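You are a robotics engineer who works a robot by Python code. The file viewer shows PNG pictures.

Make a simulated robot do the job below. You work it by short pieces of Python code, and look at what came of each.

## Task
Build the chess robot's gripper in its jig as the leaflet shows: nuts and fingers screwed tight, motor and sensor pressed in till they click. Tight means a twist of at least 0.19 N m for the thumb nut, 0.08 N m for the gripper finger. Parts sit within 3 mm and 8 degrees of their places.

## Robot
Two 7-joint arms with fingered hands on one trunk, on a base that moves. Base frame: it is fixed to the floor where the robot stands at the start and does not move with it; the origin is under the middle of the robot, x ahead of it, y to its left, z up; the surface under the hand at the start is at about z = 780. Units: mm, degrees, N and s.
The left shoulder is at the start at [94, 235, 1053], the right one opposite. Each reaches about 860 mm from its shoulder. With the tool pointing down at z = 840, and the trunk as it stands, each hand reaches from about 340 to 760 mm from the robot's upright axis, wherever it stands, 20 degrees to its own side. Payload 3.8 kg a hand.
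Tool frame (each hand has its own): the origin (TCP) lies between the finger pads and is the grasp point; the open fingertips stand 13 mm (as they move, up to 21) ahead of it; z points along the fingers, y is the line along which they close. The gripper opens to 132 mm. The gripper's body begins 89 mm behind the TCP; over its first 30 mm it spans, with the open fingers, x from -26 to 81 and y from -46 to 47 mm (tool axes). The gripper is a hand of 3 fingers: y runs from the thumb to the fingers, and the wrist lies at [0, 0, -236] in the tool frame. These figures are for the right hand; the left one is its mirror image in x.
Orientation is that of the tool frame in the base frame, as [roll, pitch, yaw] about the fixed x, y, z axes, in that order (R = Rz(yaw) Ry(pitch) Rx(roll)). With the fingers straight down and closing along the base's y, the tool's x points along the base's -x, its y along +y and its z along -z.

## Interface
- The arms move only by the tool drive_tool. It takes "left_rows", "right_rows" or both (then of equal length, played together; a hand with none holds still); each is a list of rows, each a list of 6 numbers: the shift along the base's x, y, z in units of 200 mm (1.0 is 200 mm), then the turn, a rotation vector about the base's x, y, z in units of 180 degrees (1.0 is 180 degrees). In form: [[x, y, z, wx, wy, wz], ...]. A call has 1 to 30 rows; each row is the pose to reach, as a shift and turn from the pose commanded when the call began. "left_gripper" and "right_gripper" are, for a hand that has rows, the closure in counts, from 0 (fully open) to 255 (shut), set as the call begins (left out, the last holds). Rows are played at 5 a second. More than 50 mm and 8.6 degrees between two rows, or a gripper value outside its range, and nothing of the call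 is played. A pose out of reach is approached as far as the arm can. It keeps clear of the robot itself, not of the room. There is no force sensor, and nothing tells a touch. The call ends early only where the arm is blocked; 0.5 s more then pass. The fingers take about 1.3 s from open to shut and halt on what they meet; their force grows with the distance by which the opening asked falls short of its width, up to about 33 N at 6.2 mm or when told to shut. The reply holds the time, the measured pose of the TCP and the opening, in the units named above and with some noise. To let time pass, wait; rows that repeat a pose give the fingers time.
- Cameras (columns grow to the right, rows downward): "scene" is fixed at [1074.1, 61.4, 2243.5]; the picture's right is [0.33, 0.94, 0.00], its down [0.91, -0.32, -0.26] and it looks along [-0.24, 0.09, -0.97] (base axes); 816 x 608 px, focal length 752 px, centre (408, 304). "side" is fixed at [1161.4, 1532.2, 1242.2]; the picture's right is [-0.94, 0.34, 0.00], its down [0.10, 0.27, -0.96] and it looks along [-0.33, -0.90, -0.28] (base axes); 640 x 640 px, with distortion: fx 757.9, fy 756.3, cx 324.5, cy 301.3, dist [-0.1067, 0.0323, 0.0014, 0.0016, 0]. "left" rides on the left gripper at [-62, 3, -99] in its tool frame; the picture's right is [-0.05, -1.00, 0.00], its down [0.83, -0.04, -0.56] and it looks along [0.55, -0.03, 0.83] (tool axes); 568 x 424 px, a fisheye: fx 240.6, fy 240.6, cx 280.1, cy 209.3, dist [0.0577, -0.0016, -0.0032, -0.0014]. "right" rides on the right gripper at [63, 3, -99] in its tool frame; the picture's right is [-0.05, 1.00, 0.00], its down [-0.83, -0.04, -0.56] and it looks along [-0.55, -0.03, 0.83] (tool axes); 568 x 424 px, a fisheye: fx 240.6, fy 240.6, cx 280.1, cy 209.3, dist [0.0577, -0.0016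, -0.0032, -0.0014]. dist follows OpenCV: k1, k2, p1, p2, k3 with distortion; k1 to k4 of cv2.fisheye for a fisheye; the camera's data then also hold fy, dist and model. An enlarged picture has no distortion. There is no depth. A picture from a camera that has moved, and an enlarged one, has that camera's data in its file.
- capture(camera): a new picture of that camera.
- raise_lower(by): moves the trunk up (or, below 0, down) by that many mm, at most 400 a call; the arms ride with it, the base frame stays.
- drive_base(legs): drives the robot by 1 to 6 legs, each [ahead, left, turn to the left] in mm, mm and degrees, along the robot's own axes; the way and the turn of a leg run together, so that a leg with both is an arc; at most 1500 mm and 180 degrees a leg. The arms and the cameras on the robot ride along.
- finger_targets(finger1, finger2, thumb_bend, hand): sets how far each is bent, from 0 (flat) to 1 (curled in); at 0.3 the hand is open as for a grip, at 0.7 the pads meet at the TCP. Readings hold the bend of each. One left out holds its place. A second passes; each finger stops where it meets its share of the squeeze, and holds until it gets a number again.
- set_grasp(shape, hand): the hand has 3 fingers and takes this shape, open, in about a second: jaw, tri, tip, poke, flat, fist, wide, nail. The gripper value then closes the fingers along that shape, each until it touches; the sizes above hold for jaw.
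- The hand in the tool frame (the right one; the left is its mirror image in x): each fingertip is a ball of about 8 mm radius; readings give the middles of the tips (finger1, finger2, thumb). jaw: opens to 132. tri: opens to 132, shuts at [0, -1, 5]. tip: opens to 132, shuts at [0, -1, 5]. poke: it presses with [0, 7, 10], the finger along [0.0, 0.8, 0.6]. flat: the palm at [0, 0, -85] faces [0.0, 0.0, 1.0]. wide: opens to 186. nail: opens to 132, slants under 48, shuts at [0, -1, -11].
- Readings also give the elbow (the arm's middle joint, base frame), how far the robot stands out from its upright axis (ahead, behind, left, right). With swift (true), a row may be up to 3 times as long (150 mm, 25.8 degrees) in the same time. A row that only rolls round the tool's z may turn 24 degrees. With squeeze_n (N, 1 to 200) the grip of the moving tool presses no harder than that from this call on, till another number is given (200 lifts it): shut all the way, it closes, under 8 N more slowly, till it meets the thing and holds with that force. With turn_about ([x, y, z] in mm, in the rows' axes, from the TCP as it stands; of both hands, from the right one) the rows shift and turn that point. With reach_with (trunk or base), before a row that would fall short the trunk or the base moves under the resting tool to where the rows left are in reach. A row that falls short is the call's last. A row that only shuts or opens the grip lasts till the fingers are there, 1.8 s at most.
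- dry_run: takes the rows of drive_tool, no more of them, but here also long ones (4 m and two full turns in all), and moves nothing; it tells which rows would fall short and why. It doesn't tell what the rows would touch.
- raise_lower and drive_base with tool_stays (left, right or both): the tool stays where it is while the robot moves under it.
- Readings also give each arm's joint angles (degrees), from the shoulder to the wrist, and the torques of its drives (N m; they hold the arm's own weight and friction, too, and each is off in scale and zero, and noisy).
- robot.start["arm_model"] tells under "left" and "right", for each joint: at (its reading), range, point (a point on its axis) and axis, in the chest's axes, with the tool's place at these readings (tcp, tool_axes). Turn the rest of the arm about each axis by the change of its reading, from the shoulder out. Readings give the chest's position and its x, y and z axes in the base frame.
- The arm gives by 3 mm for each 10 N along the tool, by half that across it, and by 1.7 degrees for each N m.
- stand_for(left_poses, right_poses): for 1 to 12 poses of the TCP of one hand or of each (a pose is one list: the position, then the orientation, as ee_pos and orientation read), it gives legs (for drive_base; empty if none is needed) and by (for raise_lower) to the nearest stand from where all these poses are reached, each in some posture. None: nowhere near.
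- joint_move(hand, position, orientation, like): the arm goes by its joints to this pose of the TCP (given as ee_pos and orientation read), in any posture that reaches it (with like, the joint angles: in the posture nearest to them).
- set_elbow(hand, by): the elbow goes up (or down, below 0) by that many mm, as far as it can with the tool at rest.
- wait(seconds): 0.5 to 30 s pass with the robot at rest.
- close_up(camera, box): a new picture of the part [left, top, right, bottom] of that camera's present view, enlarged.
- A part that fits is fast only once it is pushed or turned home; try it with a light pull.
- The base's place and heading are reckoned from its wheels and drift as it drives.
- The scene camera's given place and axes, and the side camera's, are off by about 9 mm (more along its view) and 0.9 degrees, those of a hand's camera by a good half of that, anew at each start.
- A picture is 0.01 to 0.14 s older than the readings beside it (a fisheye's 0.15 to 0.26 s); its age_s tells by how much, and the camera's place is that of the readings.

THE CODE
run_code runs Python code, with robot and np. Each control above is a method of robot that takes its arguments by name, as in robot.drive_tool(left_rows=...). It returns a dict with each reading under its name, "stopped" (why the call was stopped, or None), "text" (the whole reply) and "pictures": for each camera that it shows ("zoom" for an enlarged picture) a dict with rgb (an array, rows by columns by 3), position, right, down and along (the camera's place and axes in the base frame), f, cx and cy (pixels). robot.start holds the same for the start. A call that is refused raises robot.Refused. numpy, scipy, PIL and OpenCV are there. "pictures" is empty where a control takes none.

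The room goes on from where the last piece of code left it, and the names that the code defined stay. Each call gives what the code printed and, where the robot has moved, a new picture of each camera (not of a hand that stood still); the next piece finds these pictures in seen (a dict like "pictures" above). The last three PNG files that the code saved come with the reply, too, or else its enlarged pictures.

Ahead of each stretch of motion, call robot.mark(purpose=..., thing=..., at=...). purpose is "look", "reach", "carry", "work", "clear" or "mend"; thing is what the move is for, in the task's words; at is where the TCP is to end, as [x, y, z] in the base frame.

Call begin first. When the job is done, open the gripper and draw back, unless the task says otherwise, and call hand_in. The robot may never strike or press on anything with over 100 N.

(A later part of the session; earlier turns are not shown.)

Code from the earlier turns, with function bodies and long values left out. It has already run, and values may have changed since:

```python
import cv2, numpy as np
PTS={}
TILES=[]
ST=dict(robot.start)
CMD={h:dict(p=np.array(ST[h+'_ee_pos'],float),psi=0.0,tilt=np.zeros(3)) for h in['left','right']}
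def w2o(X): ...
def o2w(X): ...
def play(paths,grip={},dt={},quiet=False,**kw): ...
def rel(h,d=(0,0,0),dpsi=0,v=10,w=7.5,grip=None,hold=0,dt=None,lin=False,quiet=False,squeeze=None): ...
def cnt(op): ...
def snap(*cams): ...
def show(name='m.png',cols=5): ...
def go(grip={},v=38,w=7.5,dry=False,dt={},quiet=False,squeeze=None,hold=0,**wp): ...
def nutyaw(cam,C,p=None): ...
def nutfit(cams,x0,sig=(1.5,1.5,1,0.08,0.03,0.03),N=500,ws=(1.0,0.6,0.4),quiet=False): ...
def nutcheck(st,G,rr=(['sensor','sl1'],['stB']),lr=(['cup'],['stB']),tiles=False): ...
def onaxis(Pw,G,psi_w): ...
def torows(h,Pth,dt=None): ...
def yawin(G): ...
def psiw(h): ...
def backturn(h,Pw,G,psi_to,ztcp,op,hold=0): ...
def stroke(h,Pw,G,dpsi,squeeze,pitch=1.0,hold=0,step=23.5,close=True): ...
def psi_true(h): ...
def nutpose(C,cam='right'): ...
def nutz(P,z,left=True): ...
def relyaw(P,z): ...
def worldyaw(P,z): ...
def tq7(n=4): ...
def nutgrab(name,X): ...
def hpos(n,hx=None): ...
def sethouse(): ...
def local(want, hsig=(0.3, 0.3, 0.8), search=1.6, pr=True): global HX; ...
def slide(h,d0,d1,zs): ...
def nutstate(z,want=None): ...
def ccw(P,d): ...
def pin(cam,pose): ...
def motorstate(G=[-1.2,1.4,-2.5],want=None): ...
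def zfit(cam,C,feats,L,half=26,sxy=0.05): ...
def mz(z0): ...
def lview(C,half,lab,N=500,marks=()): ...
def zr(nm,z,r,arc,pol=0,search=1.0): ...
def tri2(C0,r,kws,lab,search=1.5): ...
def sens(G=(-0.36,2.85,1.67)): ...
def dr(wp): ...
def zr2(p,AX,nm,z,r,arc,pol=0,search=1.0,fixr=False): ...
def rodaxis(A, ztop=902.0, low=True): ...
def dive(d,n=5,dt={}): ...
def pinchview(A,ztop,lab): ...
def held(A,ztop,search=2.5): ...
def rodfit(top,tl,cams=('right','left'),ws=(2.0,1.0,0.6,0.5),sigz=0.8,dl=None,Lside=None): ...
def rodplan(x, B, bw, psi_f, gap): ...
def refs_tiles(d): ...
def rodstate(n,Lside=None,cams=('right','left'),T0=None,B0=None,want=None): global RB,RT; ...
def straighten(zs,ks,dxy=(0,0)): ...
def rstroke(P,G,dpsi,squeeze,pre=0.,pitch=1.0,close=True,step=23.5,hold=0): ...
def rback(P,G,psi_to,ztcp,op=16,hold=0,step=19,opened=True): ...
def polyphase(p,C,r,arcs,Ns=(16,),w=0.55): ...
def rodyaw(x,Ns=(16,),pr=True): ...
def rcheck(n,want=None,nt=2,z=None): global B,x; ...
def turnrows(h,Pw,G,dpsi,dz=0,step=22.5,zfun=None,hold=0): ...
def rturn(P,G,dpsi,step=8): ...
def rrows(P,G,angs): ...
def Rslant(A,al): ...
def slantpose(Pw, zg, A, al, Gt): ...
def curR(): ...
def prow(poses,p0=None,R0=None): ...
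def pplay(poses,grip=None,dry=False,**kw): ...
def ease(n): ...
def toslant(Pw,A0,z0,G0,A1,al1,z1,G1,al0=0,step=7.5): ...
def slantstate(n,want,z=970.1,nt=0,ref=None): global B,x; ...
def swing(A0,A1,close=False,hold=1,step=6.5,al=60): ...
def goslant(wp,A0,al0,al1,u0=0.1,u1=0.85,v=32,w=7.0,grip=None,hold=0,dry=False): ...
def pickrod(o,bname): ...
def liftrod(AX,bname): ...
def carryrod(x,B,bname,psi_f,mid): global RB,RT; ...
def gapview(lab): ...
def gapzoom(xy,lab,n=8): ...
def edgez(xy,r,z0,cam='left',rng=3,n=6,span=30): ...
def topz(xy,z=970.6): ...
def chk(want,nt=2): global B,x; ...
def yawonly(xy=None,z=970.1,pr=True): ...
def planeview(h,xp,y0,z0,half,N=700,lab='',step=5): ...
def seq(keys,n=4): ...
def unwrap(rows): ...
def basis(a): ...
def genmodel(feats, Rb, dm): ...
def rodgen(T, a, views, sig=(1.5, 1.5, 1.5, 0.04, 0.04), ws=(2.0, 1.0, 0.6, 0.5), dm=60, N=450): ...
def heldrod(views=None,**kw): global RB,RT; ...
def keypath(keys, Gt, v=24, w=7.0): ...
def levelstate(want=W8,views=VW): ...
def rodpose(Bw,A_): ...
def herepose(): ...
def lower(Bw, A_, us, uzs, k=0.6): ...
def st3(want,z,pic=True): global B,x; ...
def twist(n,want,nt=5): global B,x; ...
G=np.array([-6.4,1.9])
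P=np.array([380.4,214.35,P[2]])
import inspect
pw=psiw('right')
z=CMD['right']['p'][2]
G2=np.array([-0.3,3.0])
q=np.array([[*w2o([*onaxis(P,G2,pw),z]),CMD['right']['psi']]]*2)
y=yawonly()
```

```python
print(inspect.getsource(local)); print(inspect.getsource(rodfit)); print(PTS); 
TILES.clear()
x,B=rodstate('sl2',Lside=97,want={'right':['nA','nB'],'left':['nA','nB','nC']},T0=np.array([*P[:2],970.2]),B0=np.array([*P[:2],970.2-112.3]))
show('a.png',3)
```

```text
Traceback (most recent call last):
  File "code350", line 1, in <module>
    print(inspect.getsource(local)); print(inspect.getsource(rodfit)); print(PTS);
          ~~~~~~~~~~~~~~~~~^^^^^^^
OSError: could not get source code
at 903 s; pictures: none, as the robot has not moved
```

```python
print(PTS)
TILES.clear()
x,B=rodstate('sl2',Lside=97,want={'right':['nA','nB'],'left':['nA','nB','nC']},T0=np.array([*P[:2],970.2]),B0=np.array([*P[:2],970.2-112.3]))
show('a.png',3)
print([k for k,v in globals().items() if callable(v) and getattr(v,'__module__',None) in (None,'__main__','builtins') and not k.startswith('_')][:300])
```

```text
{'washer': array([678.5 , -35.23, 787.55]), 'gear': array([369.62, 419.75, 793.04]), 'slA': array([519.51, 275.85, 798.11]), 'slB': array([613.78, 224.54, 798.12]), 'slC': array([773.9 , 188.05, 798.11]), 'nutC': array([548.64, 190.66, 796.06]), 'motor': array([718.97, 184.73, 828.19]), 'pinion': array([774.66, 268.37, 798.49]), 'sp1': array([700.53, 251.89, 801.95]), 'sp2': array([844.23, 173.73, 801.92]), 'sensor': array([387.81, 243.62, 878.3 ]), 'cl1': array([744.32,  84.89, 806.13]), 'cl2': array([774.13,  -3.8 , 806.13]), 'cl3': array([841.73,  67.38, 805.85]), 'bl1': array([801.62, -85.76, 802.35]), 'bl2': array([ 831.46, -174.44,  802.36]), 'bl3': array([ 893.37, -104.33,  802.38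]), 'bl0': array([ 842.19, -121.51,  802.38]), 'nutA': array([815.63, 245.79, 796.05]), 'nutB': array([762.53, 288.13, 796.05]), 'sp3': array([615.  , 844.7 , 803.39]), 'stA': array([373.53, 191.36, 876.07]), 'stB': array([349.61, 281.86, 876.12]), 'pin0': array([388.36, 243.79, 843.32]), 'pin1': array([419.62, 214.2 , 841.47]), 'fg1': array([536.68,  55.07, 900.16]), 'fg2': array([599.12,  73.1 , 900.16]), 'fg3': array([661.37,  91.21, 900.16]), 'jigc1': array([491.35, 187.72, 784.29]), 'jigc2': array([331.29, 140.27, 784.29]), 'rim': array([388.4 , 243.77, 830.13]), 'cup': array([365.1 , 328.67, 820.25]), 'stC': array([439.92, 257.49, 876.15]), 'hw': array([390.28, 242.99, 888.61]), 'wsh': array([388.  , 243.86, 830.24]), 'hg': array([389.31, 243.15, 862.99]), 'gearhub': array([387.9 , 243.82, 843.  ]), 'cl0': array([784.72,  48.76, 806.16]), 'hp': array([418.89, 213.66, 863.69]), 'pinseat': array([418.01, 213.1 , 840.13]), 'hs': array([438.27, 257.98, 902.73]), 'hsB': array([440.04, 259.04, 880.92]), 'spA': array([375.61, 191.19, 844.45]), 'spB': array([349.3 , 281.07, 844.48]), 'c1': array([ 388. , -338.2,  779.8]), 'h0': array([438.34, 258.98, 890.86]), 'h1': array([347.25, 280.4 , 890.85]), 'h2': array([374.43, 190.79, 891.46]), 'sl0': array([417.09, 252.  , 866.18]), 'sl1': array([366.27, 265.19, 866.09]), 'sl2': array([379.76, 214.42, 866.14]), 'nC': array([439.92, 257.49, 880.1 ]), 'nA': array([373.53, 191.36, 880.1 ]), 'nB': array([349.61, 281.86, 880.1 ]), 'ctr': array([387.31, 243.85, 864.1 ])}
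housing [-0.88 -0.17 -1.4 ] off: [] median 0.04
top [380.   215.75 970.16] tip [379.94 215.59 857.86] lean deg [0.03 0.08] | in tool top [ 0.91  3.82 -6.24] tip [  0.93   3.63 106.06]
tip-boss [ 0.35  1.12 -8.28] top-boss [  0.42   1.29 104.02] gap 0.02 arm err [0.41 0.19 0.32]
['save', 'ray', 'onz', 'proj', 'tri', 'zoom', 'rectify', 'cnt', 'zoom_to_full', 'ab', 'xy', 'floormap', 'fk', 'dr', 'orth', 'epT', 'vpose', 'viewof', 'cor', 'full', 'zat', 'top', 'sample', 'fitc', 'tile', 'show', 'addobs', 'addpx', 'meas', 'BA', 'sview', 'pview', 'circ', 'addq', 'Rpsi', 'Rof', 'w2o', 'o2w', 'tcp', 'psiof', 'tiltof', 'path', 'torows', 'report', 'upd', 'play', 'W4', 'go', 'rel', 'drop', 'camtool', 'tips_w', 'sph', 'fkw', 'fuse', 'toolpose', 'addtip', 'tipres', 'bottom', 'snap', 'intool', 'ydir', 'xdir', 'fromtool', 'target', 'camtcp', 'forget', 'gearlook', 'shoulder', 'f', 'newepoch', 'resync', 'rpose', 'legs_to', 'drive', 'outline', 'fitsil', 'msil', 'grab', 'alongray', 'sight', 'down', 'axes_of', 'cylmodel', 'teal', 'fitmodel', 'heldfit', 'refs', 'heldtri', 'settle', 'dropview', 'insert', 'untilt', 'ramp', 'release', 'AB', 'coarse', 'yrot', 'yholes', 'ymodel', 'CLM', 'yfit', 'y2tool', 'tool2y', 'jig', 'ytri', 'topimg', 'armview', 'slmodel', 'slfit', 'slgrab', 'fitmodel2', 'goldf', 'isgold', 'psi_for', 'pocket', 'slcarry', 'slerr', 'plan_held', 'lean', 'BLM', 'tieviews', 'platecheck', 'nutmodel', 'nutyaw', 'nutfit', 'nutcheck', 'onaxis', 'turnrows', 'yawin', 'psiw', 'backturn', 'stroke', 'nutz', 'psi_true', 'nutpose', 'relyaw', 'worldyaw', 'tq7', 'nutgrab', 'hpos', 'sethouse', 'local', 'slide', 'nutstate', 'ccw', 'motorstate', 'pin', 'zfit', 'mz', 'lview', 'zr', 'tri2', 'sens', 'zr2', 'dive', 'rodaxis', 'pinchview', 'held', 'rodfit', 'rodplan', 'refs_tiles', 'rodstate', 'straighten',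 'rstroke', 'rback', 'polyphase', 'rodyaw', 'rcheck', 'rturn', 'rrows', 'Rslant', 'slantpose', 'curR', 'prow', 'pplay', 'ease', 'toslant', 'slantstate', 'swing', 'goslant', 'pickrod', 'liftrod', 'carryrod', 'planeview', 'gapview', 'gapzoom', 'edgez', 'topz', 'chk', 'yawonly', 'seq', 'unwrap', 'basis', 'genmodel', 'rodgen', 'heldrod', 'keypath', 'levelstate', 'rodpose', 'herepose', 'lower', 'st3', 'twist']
at 903 s; pictures: a.png
```

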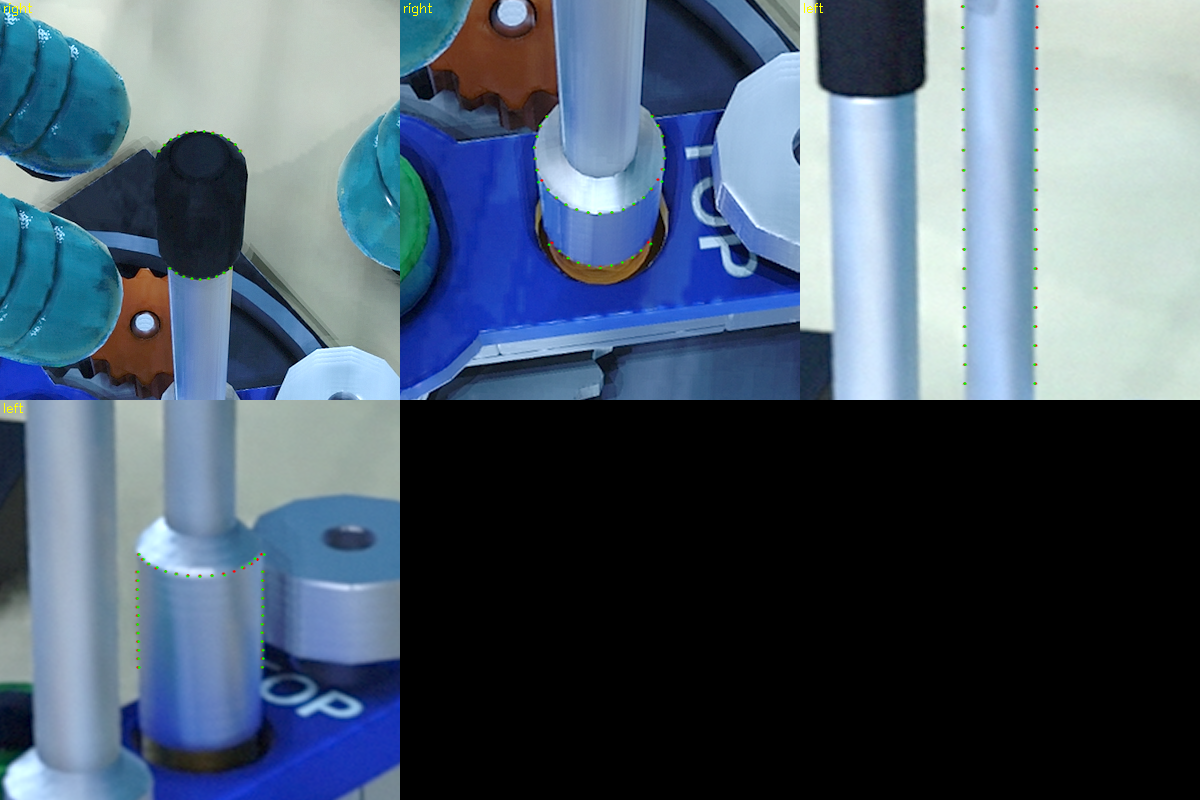

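```python
TILES.clear()
P1=np.array([366.85,264.35,866.1])
x,B=rodstate('sl1',Lside=97,want={'right':['nA','nB'],'left':['nA','nB','nC']},T0=np.array([*P1[:2],970.2]),B0=np.array([*P1[:2],970.2-112.3]))
y=yawonly(x[:2]);print(y)
show('a.png',3)
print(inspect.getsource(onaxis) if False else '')
print(ST['right_joint angles'] if 'right_joint angles' in ST else [k for k in ST])
```

```text
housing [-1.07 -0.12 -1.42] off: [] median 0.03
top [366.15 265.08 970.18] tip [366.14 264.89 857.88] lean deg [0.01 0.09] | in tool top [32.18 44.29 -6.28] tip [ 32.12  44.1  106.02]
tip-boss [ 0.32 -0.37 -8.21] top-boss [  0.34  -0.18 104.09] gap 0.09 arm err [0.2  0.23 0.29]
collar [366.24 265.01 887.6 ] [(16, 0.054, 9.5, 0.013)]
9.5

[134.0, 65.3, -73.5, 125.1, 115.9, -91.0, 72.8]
at 903 s; pictures: a.png
```

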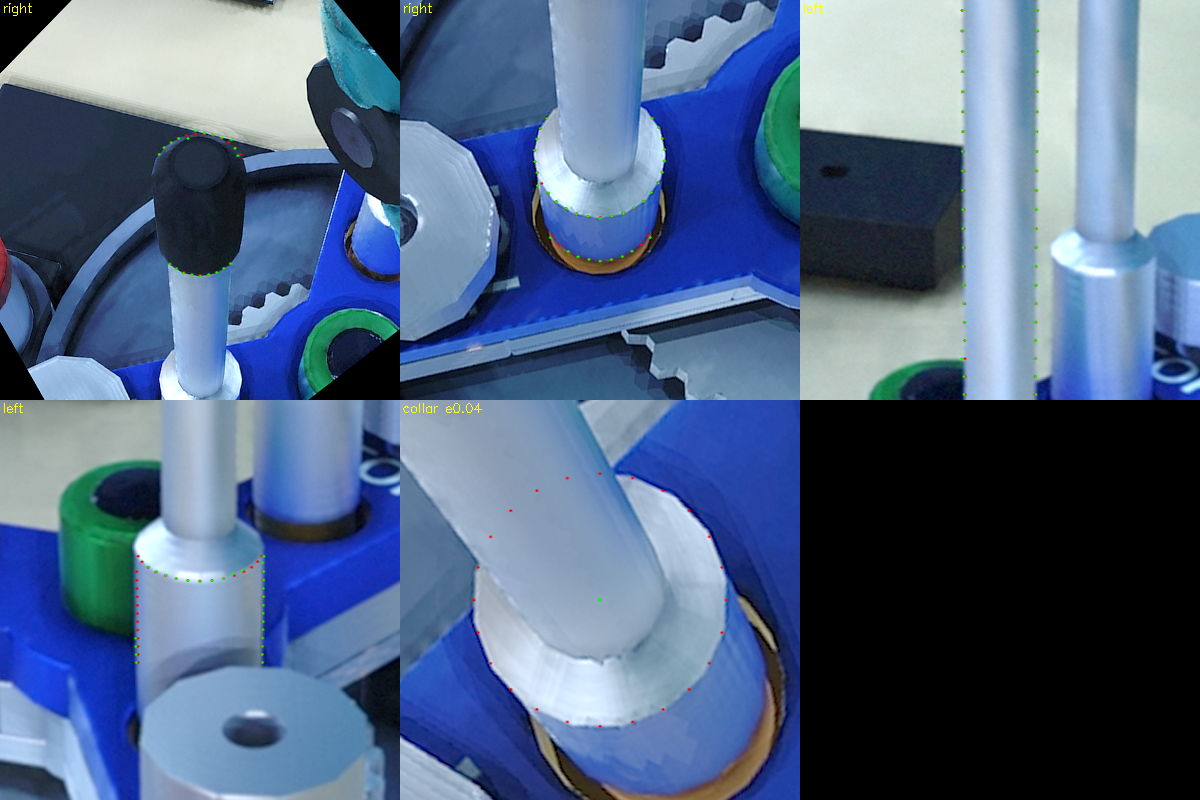

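```python
P=np.array([366.15,265.0,866.1]);G=np.array([-7.7,0.9])
c=o2w(CMD['right']['p']);pw=psiw('right')
t=onaxis(P,G,14)
robot.mark(purpose="reach",thing="gripper finger",at=[float(t[0]),float(t[1]),963.6])
go(right=[[c[0],c[1],981,pw],[c[0],c[1]+3,992,pw+3],[t[0],t[1]-3,992,11],[t[0],t[1],981,14],[t[0],t[1],963.6,14]],v=16,w=7.5)
TILES.clear()
m=tq7(6)
x,B=rodstate('sl1',Lside=97,want={'right':['nB'],'left':['nA','nB','nC']},T0=np.array([*P[:2],970.2]),B0=np.array([*P[:2],970.2-112.3]))
pinchview(P,970.1,'open')
show('a.png',3)
```

```text
right tcp [358.32 261.55 962.8 ] psi 15.90 err [-0.55 -0.74 -0.8 ] tilt [-0.01 -0.32] open 22.3
   q [132.3, 55.1, -71.3, 115.4, 112.8, -94.1, 37.5] tq [12.94, 4.0, 4.7, -1.11, 0.04, 0.08, -0.06] tips [[12.0, 20.0, 5.3], [-11.9, 19.0, 5.3], [0.1, -20.1, 4.0]] elbow [564.8, 57.6, 1167.6]
tq7 [-0.06, -0.19, -0.11, -0.1, -0.13, -0.2] mean -0.132
housing [-1.24  0.03 -1.42] off: [] median 0.11
top [366.02 265.29 969.95] tip [366.02 265.08 857.65] lean deg [0.   0.11] | in tool top [-7.47  2.04 -6.64] tip [ -7.47   2.33 105.66]
tip-boss [ 0.38 -0.34 -8.45] top-boss [  0.38  -0.13 103.85] gap -0.15 arm err [ 0.37 -0.78 -0.28]
at 908 s; pictures: scene, right, side, a.png
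```

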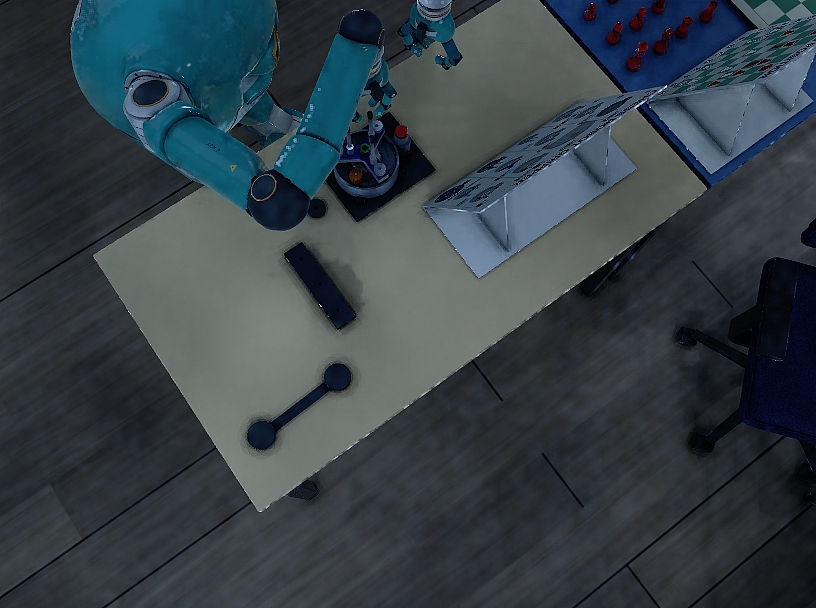

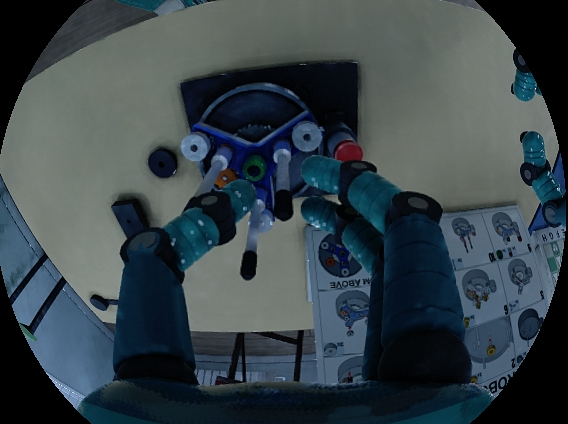

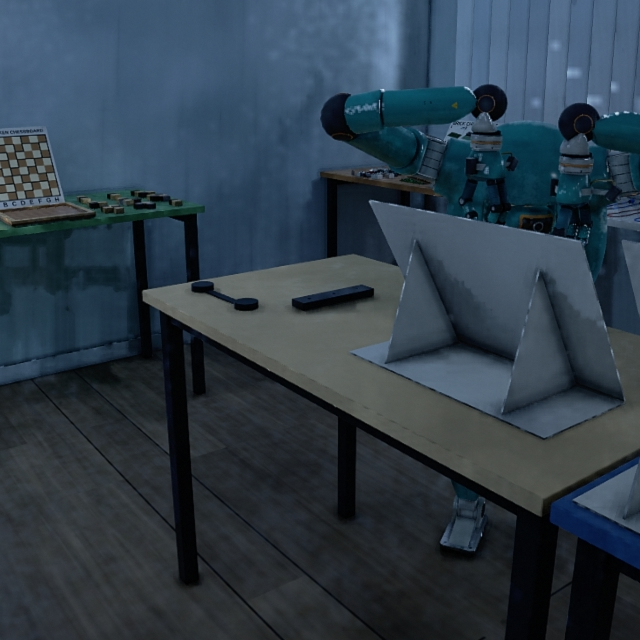

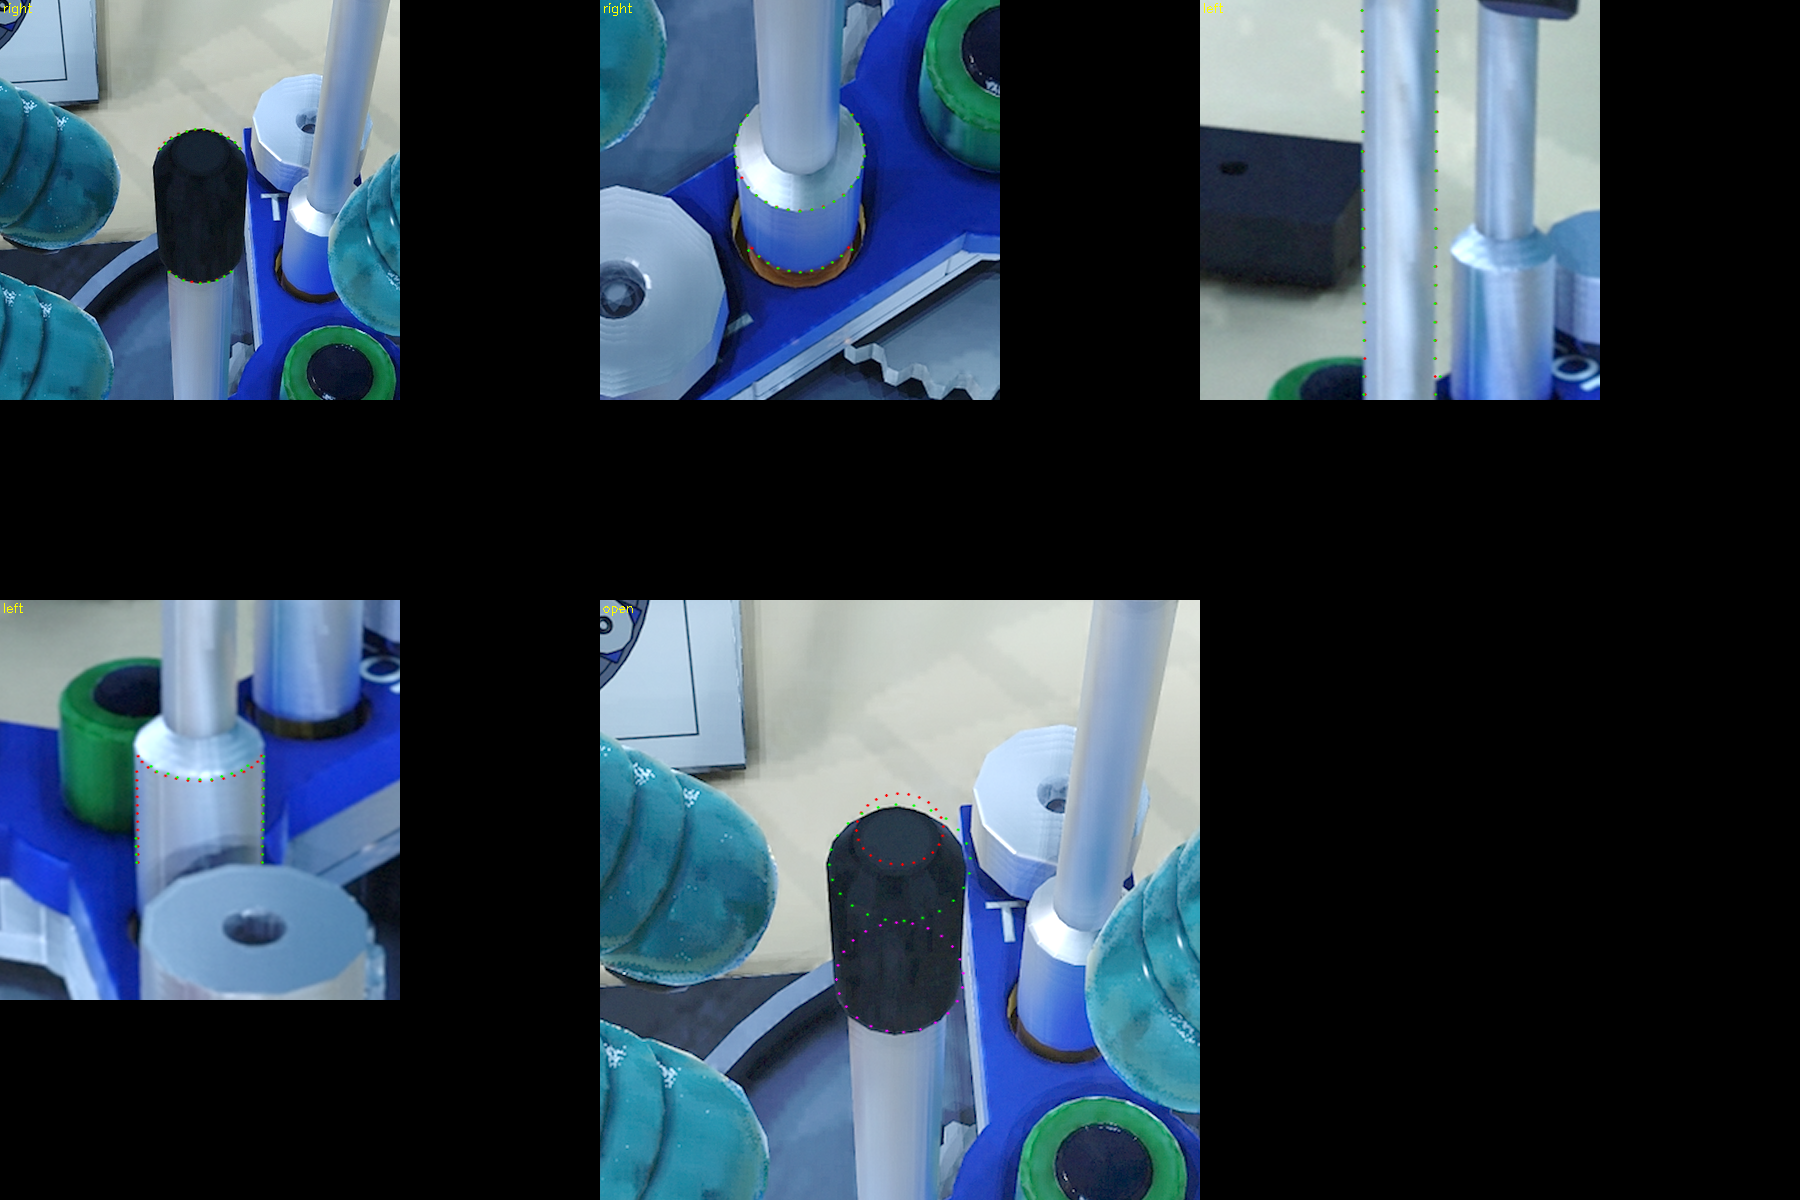

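```python
r=robot.capture(camera='right');print([k for k in r]);print(r['text'][:600])
r=robot.dry_run(right_rows=[[0,0,0,0,0,0]]);print([k for k in r]);print(r['text'][:600])
```

```text
['stopped', 'text', 'taken', 'pictures']
taken
['stopped', 'text', 'every row is in reach', 'right fingertips at the last pose, as now bent (base frame)', 'pictures']
every row is in reach
right fingertips at the last pose, as now bent (base frame): [[324.0, 271.0, 958.0], [347.0, 277.0, 958.0], [346.0, 236.0, 960.0]]
at 908 s; pictures: scene, side
```

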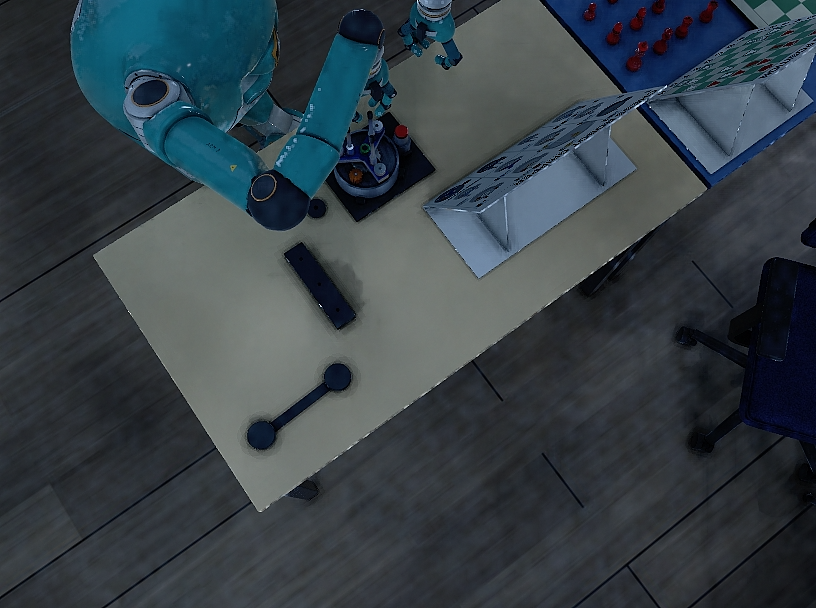

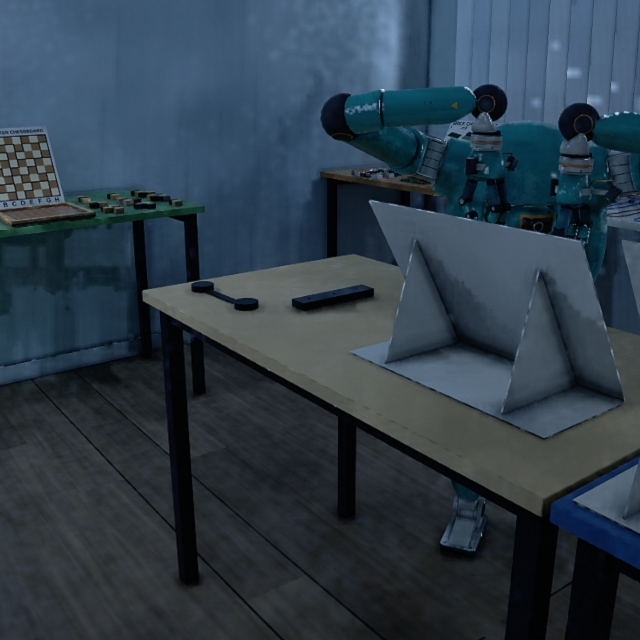

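```python
robot.mark(purpose="work",thing="gripper finger",at=[359,262,964])
TILES.clear()
rel('right',[0,0,0],grip=255,squeeze=26,hold=1,quiet=True)
print(ST['right_fingertips'])
snap('right');pinchview(P,970.1,'shut')
f=np.array(ST['right_fingertips'])
if f[1,1]>5:
    play({'right':rrows(P,G,[-4,-10,-16,-16,-16])},quiet=True)
    twist('sl1',{'right':['nB'],'left':['nA','nB','nC']},nt=6)
show('a.png',2)
```

```text
[[12.2, -0.6, 0.7], [-11.6, 10.1, 6.0], [0.1, -6.1, 3.1]]
tq7 [-0.22, -0.13, -0.1, -0.11, -0.11, -0.09] mean -0.127
housing [-1.36  0.09 -1.49] off: [] median 0.07
top [367.59 264.12 970.41] tip [366.39 264.81 858.12] lean deg [ 0.62 -0.35] | in tool top [-9.1  -0.01 -7.06] tip [ -7.82   0.46 105.23]
tip-boss [ 0.83 -0.69 -7.97] top-boss [  2.04  -1.38 104.32] gap 0.32 arm err [ 0.08  0.07 -0.25]
psi -1.9 yaw 9.3  j7 rise 0.018  side part 0.007 [[12.6, 0.8, 1.8], [-12.9, 10.4, 6.1], [-0.3, -6.8, 3.8]]
at 913 s; pictures: scene, right, side, a.png
```

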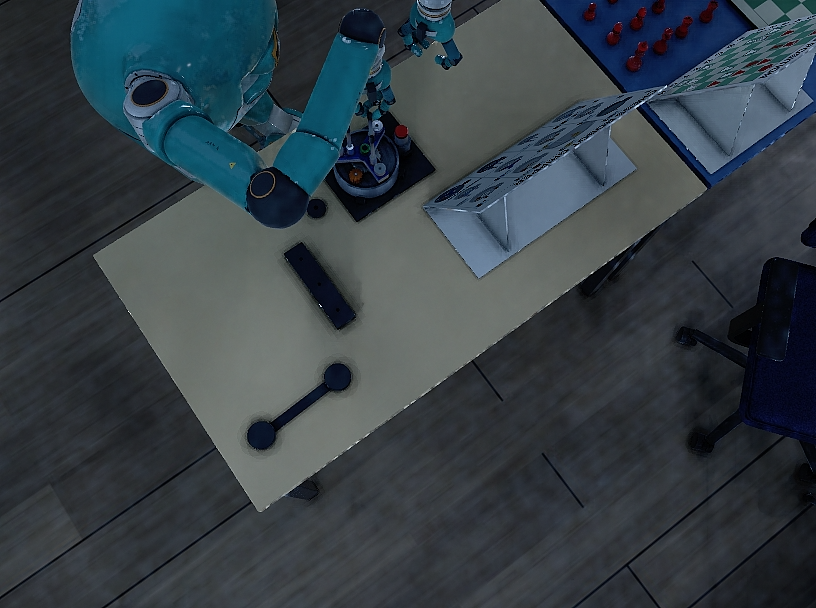

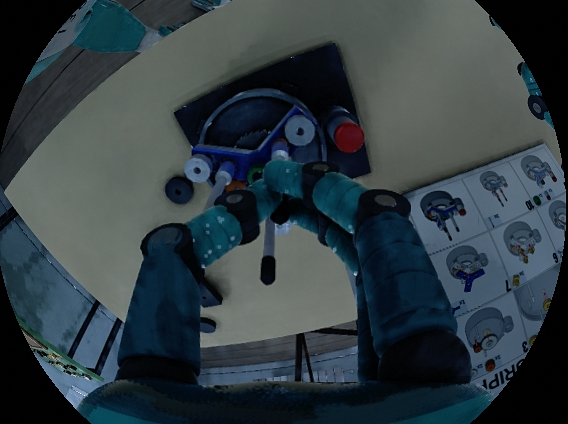

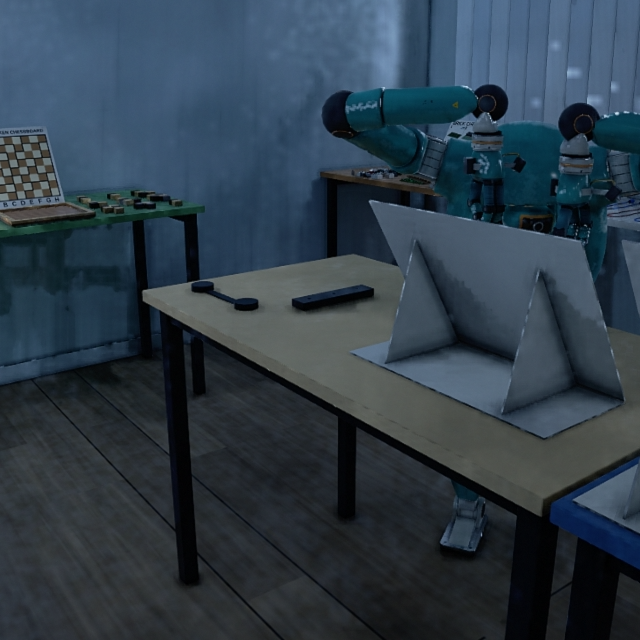

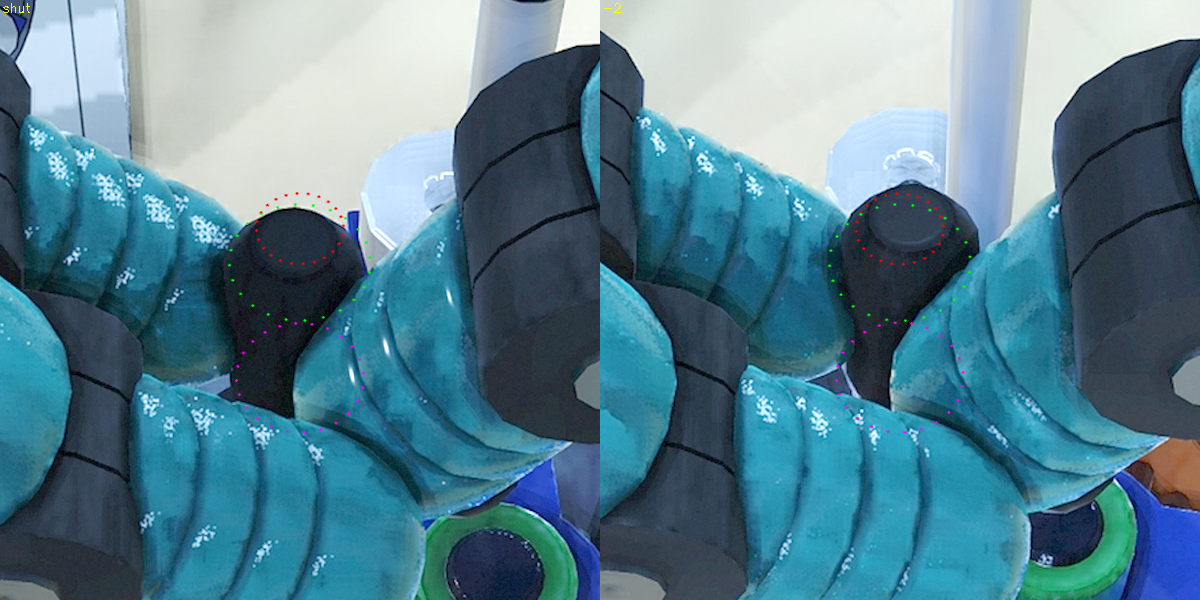

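```python
def rrows2(P,G0,G1,angs):
    pw=psiw('right');z=CMD['right']['p'][2];out=[]
    for k,a in enumerate(angs):
        g=G0+(G1-G0)*min(1,(k+1)/2)
        out.append([*w2o([*onaxis(P,g,pw+a),z]),CMD['right']['psi']+a])
    return np.array(out)
TILES.clear()
G1=np.array([-6.1,2.1])
play({'right':rrows2(P,G,G1,[-3,-8,-12,-12,-12])},quiet=True);G=G1
twist('sl1',{'right':['nB'],'left':['nA','nB','nC']},nt=6)
show('a.png',2)
```

```text
tq7 [0.03, -0.08, -0.12, -0.01, -0.09, -0.05] mean -0.053
housing [-1.29 -0.32 -0.86] off: [] median 0.12
top [366.32 264.62 970.74] tip [366.73 262.82 858.46] lean deg [-0.21  0.92] | in tool top [-8.14 -0.96 -7.94] tip [ -9.36  -2.9  104.34]
tip-boss [ 1.34 -2.03 -7.63] top-boss [  0.93  -0.24 104.65] gap 0.65 arm err [-1.09  3.12 -0.76]
psi -14.1 yaw 9.9  j7 rise 0.092  side part -0.016 [[12.6, 0.9, 1.8], [-11.7, 6.4, 5.0], [-0.3, 0.1, 0.1]]
at 917 s; pictures: scene, right, side, a.png
```

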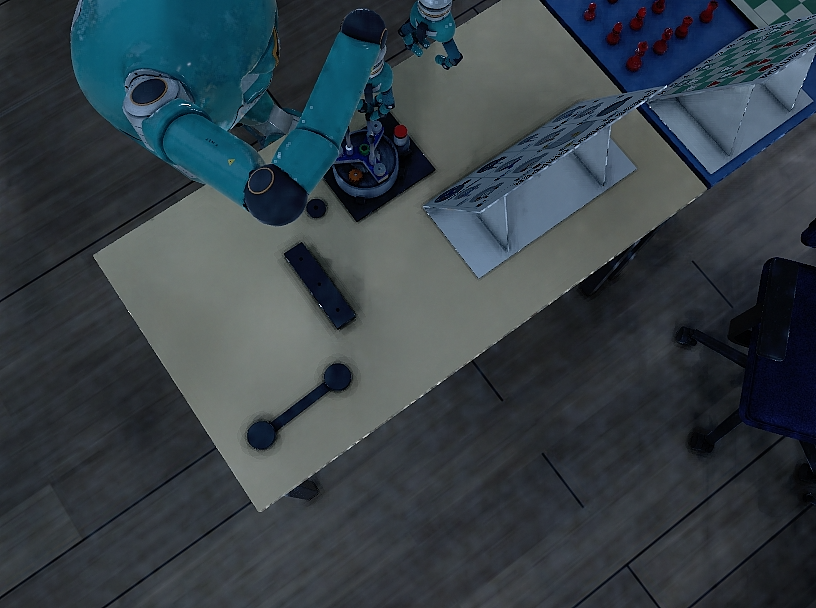

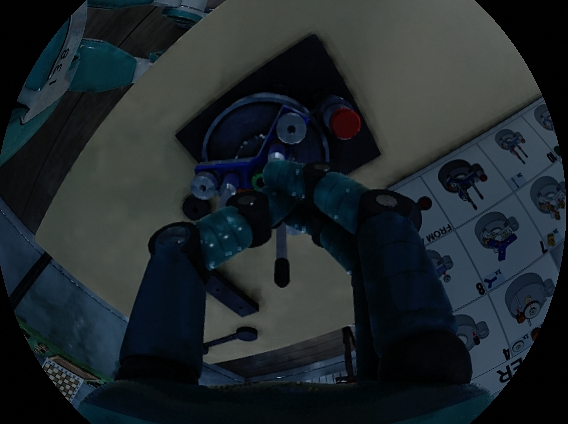

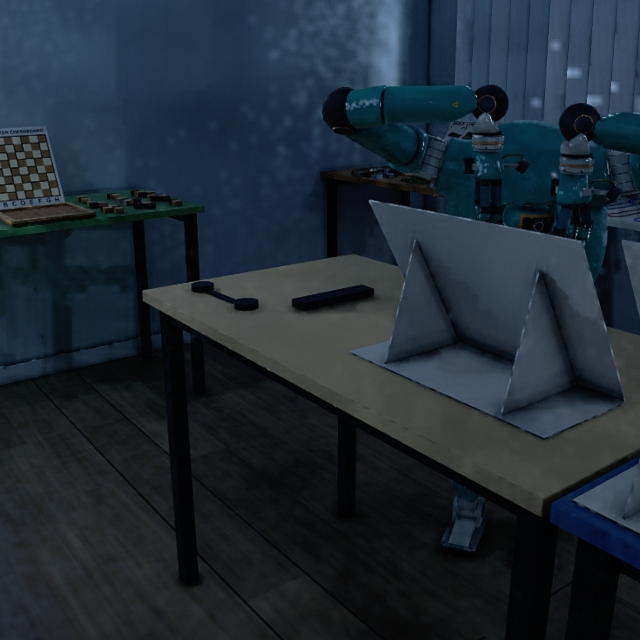

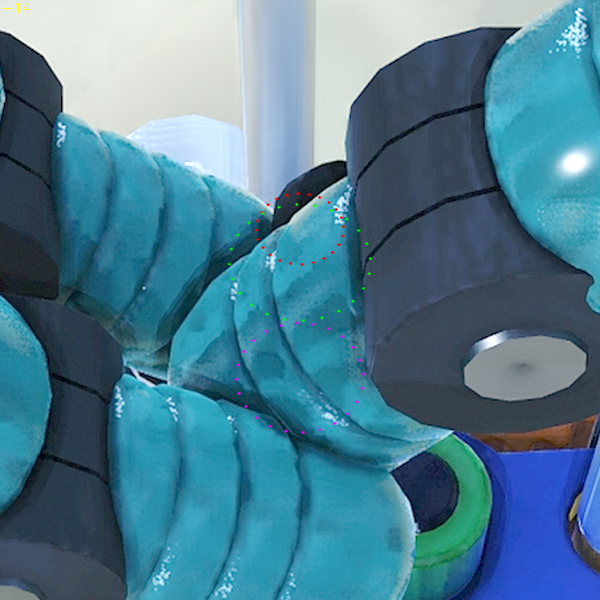

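```python
robot.mark(purpose="mend",thing="gripper finger",at=[360,262,964])
TILES.clear()
pw=psiw('right');z=CMD['right']['p'][2]
G2=np.array([-12.3,-3.5])
play({'right':np.array([[*w2o([*onaxis(P,G2,pw),z]),CMD['right']['psi']]]*2)},quiet=True)
rel('right',[0,0,0],grip=cnt(20),quiet=True)
print(ST['right_fingertips'])
G=np.array([-6.2,2.0])
play({'right':rrows2(P,G2,G,[6,16,26,30,30])},quiet=True)
x,B=rodstate('sl1',Lside=97,want={'right':['nB'],'left':['nA','nB','nC']},T0=np.array([*P[:2],970.2]),B0=np.array([*P[:2],970.2-112.3]))
print(yawonly(x[:2]),psi_true('right'))
pinchview(P,970.1,'open')
show('a.png',3)
```

```text
[[11.6, 16.8, 5.4], [-12.1, 18.4, 5.2], [0.2, -19.2, 4.0]]
Traceback (most recent call last):
  File "code357", line 9, in <module>
    play({'right':rrows2(P,G2,G,[6,16,26,30,30])},quiet=True)
    ~~~~^^^^^^^^^^^^^^^^^^^^^^^^^^^^^^^^^^^^^^^^^^^^^^^^^^^^^
  File "code16", line 53, in play
    r=upd(robot.drive_tool(**a,**kw))
          ~~~~~~~~~~~~~~~~^^^^^^^^^^
Refused: row 2 steps farther than a row can; nothing moved
at 918 s; pictures: scene, right, side
```

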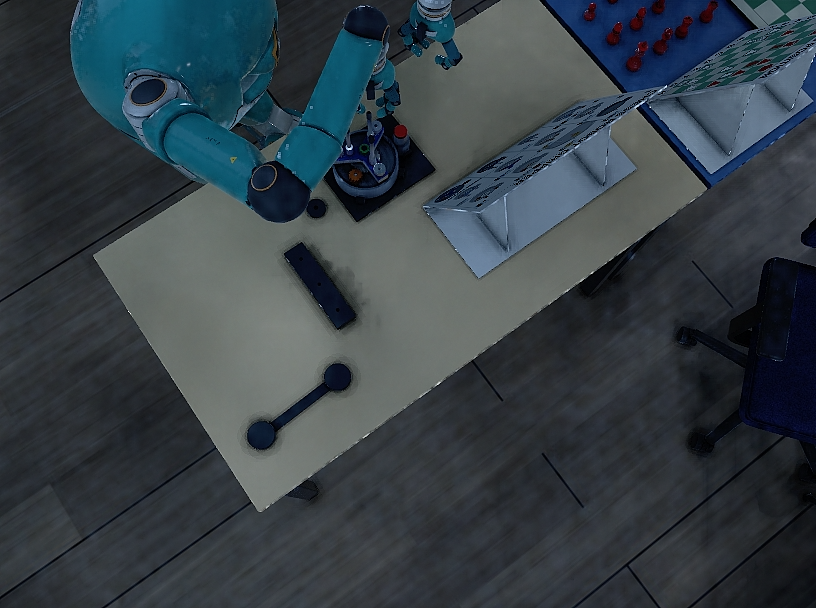

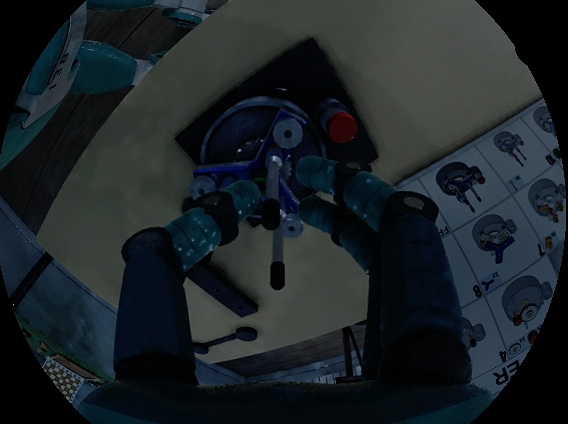

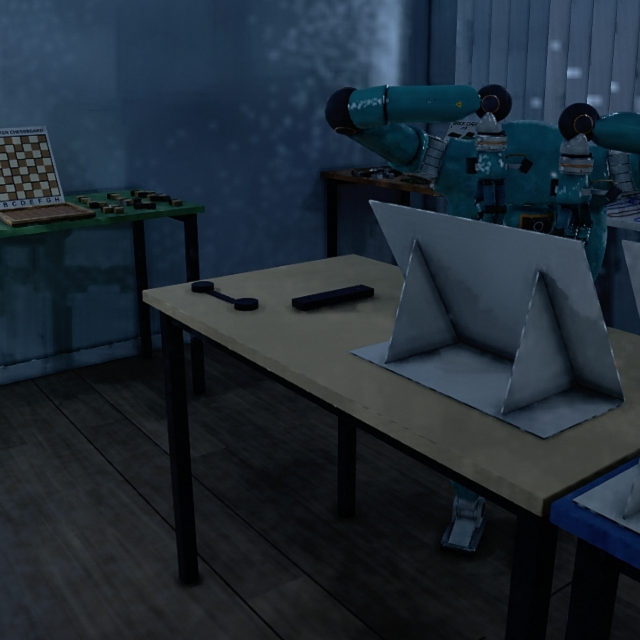

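```python
TILES.clear()
x,B=rodstate('sl1',Lside=97,want={'right':['nB'],'left':['nA','nB','nC']},T0=np.array([*P[:2],970.2]),B0=np.array([*P[:2],970.2-112.3]))
print(yawonly(x[:2]),psi_true('right'))
P=np.array([*x[:2],866.1]);print(P)
TILES.clear()
play({'right':rrows2(P,G2,G,[5,13,21,28,28])},quiet=True)
x,B=rodstate('sl1',Lside=97,want={'right':['nB'],'left':['nA','nB','nC']},T0=np.array([*P[:2],970.2]),B0=np.array([*P[:2],970.2-112.3]))
print(yawonly(x[:2]),psi_true('right'))
pinchview(P,970.1,'open')
show('a.png',3)
```

```text
housing [-1.4  -0.39 -0.86] off: [] median 0.08
top [366.14 263.83 970.48] tip [366.15 263.88 858.18] lean deg [-0.01 -0.02] | in tool top [-12.77  -5.11  -6.58] tip [-12.99  -4.79 105.72]
tip-boss [ 0.88 -0.9  -7.91] top-boss [  0.87  -0.95 104.39] gap 0.39 arm err [-0.07  0.53  0.32]
collar [366.53 263.78 887.6 ] [(16, 0.052, 10.8, 0.012)]
10.8 -14.147892256334046
[366.14 263.83 866.1 ]
housing [-1.49 -0.55 -0.85] off: [] median 0.14
top [365.97 263.74 971.05] tip [366.   263.8  858.75] lean deg [-0.02 -0.03] | in tool top [-5.74  0.93 -7.36] tip [ -6.2    0.93 104.94]
tip-boss [ 0.83 -0.81 -7.34] top-boss [  0.79  -0.88 104.96] gap 0.96 arm err [-0.02  1.06  0.11]
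collar [366.47 263.83 887.6 ] [(16, 0.052, 11.6, 0.015)]
11.6 13.995791295245908
at 919 s; pictures: scene, right, side, a.png
```

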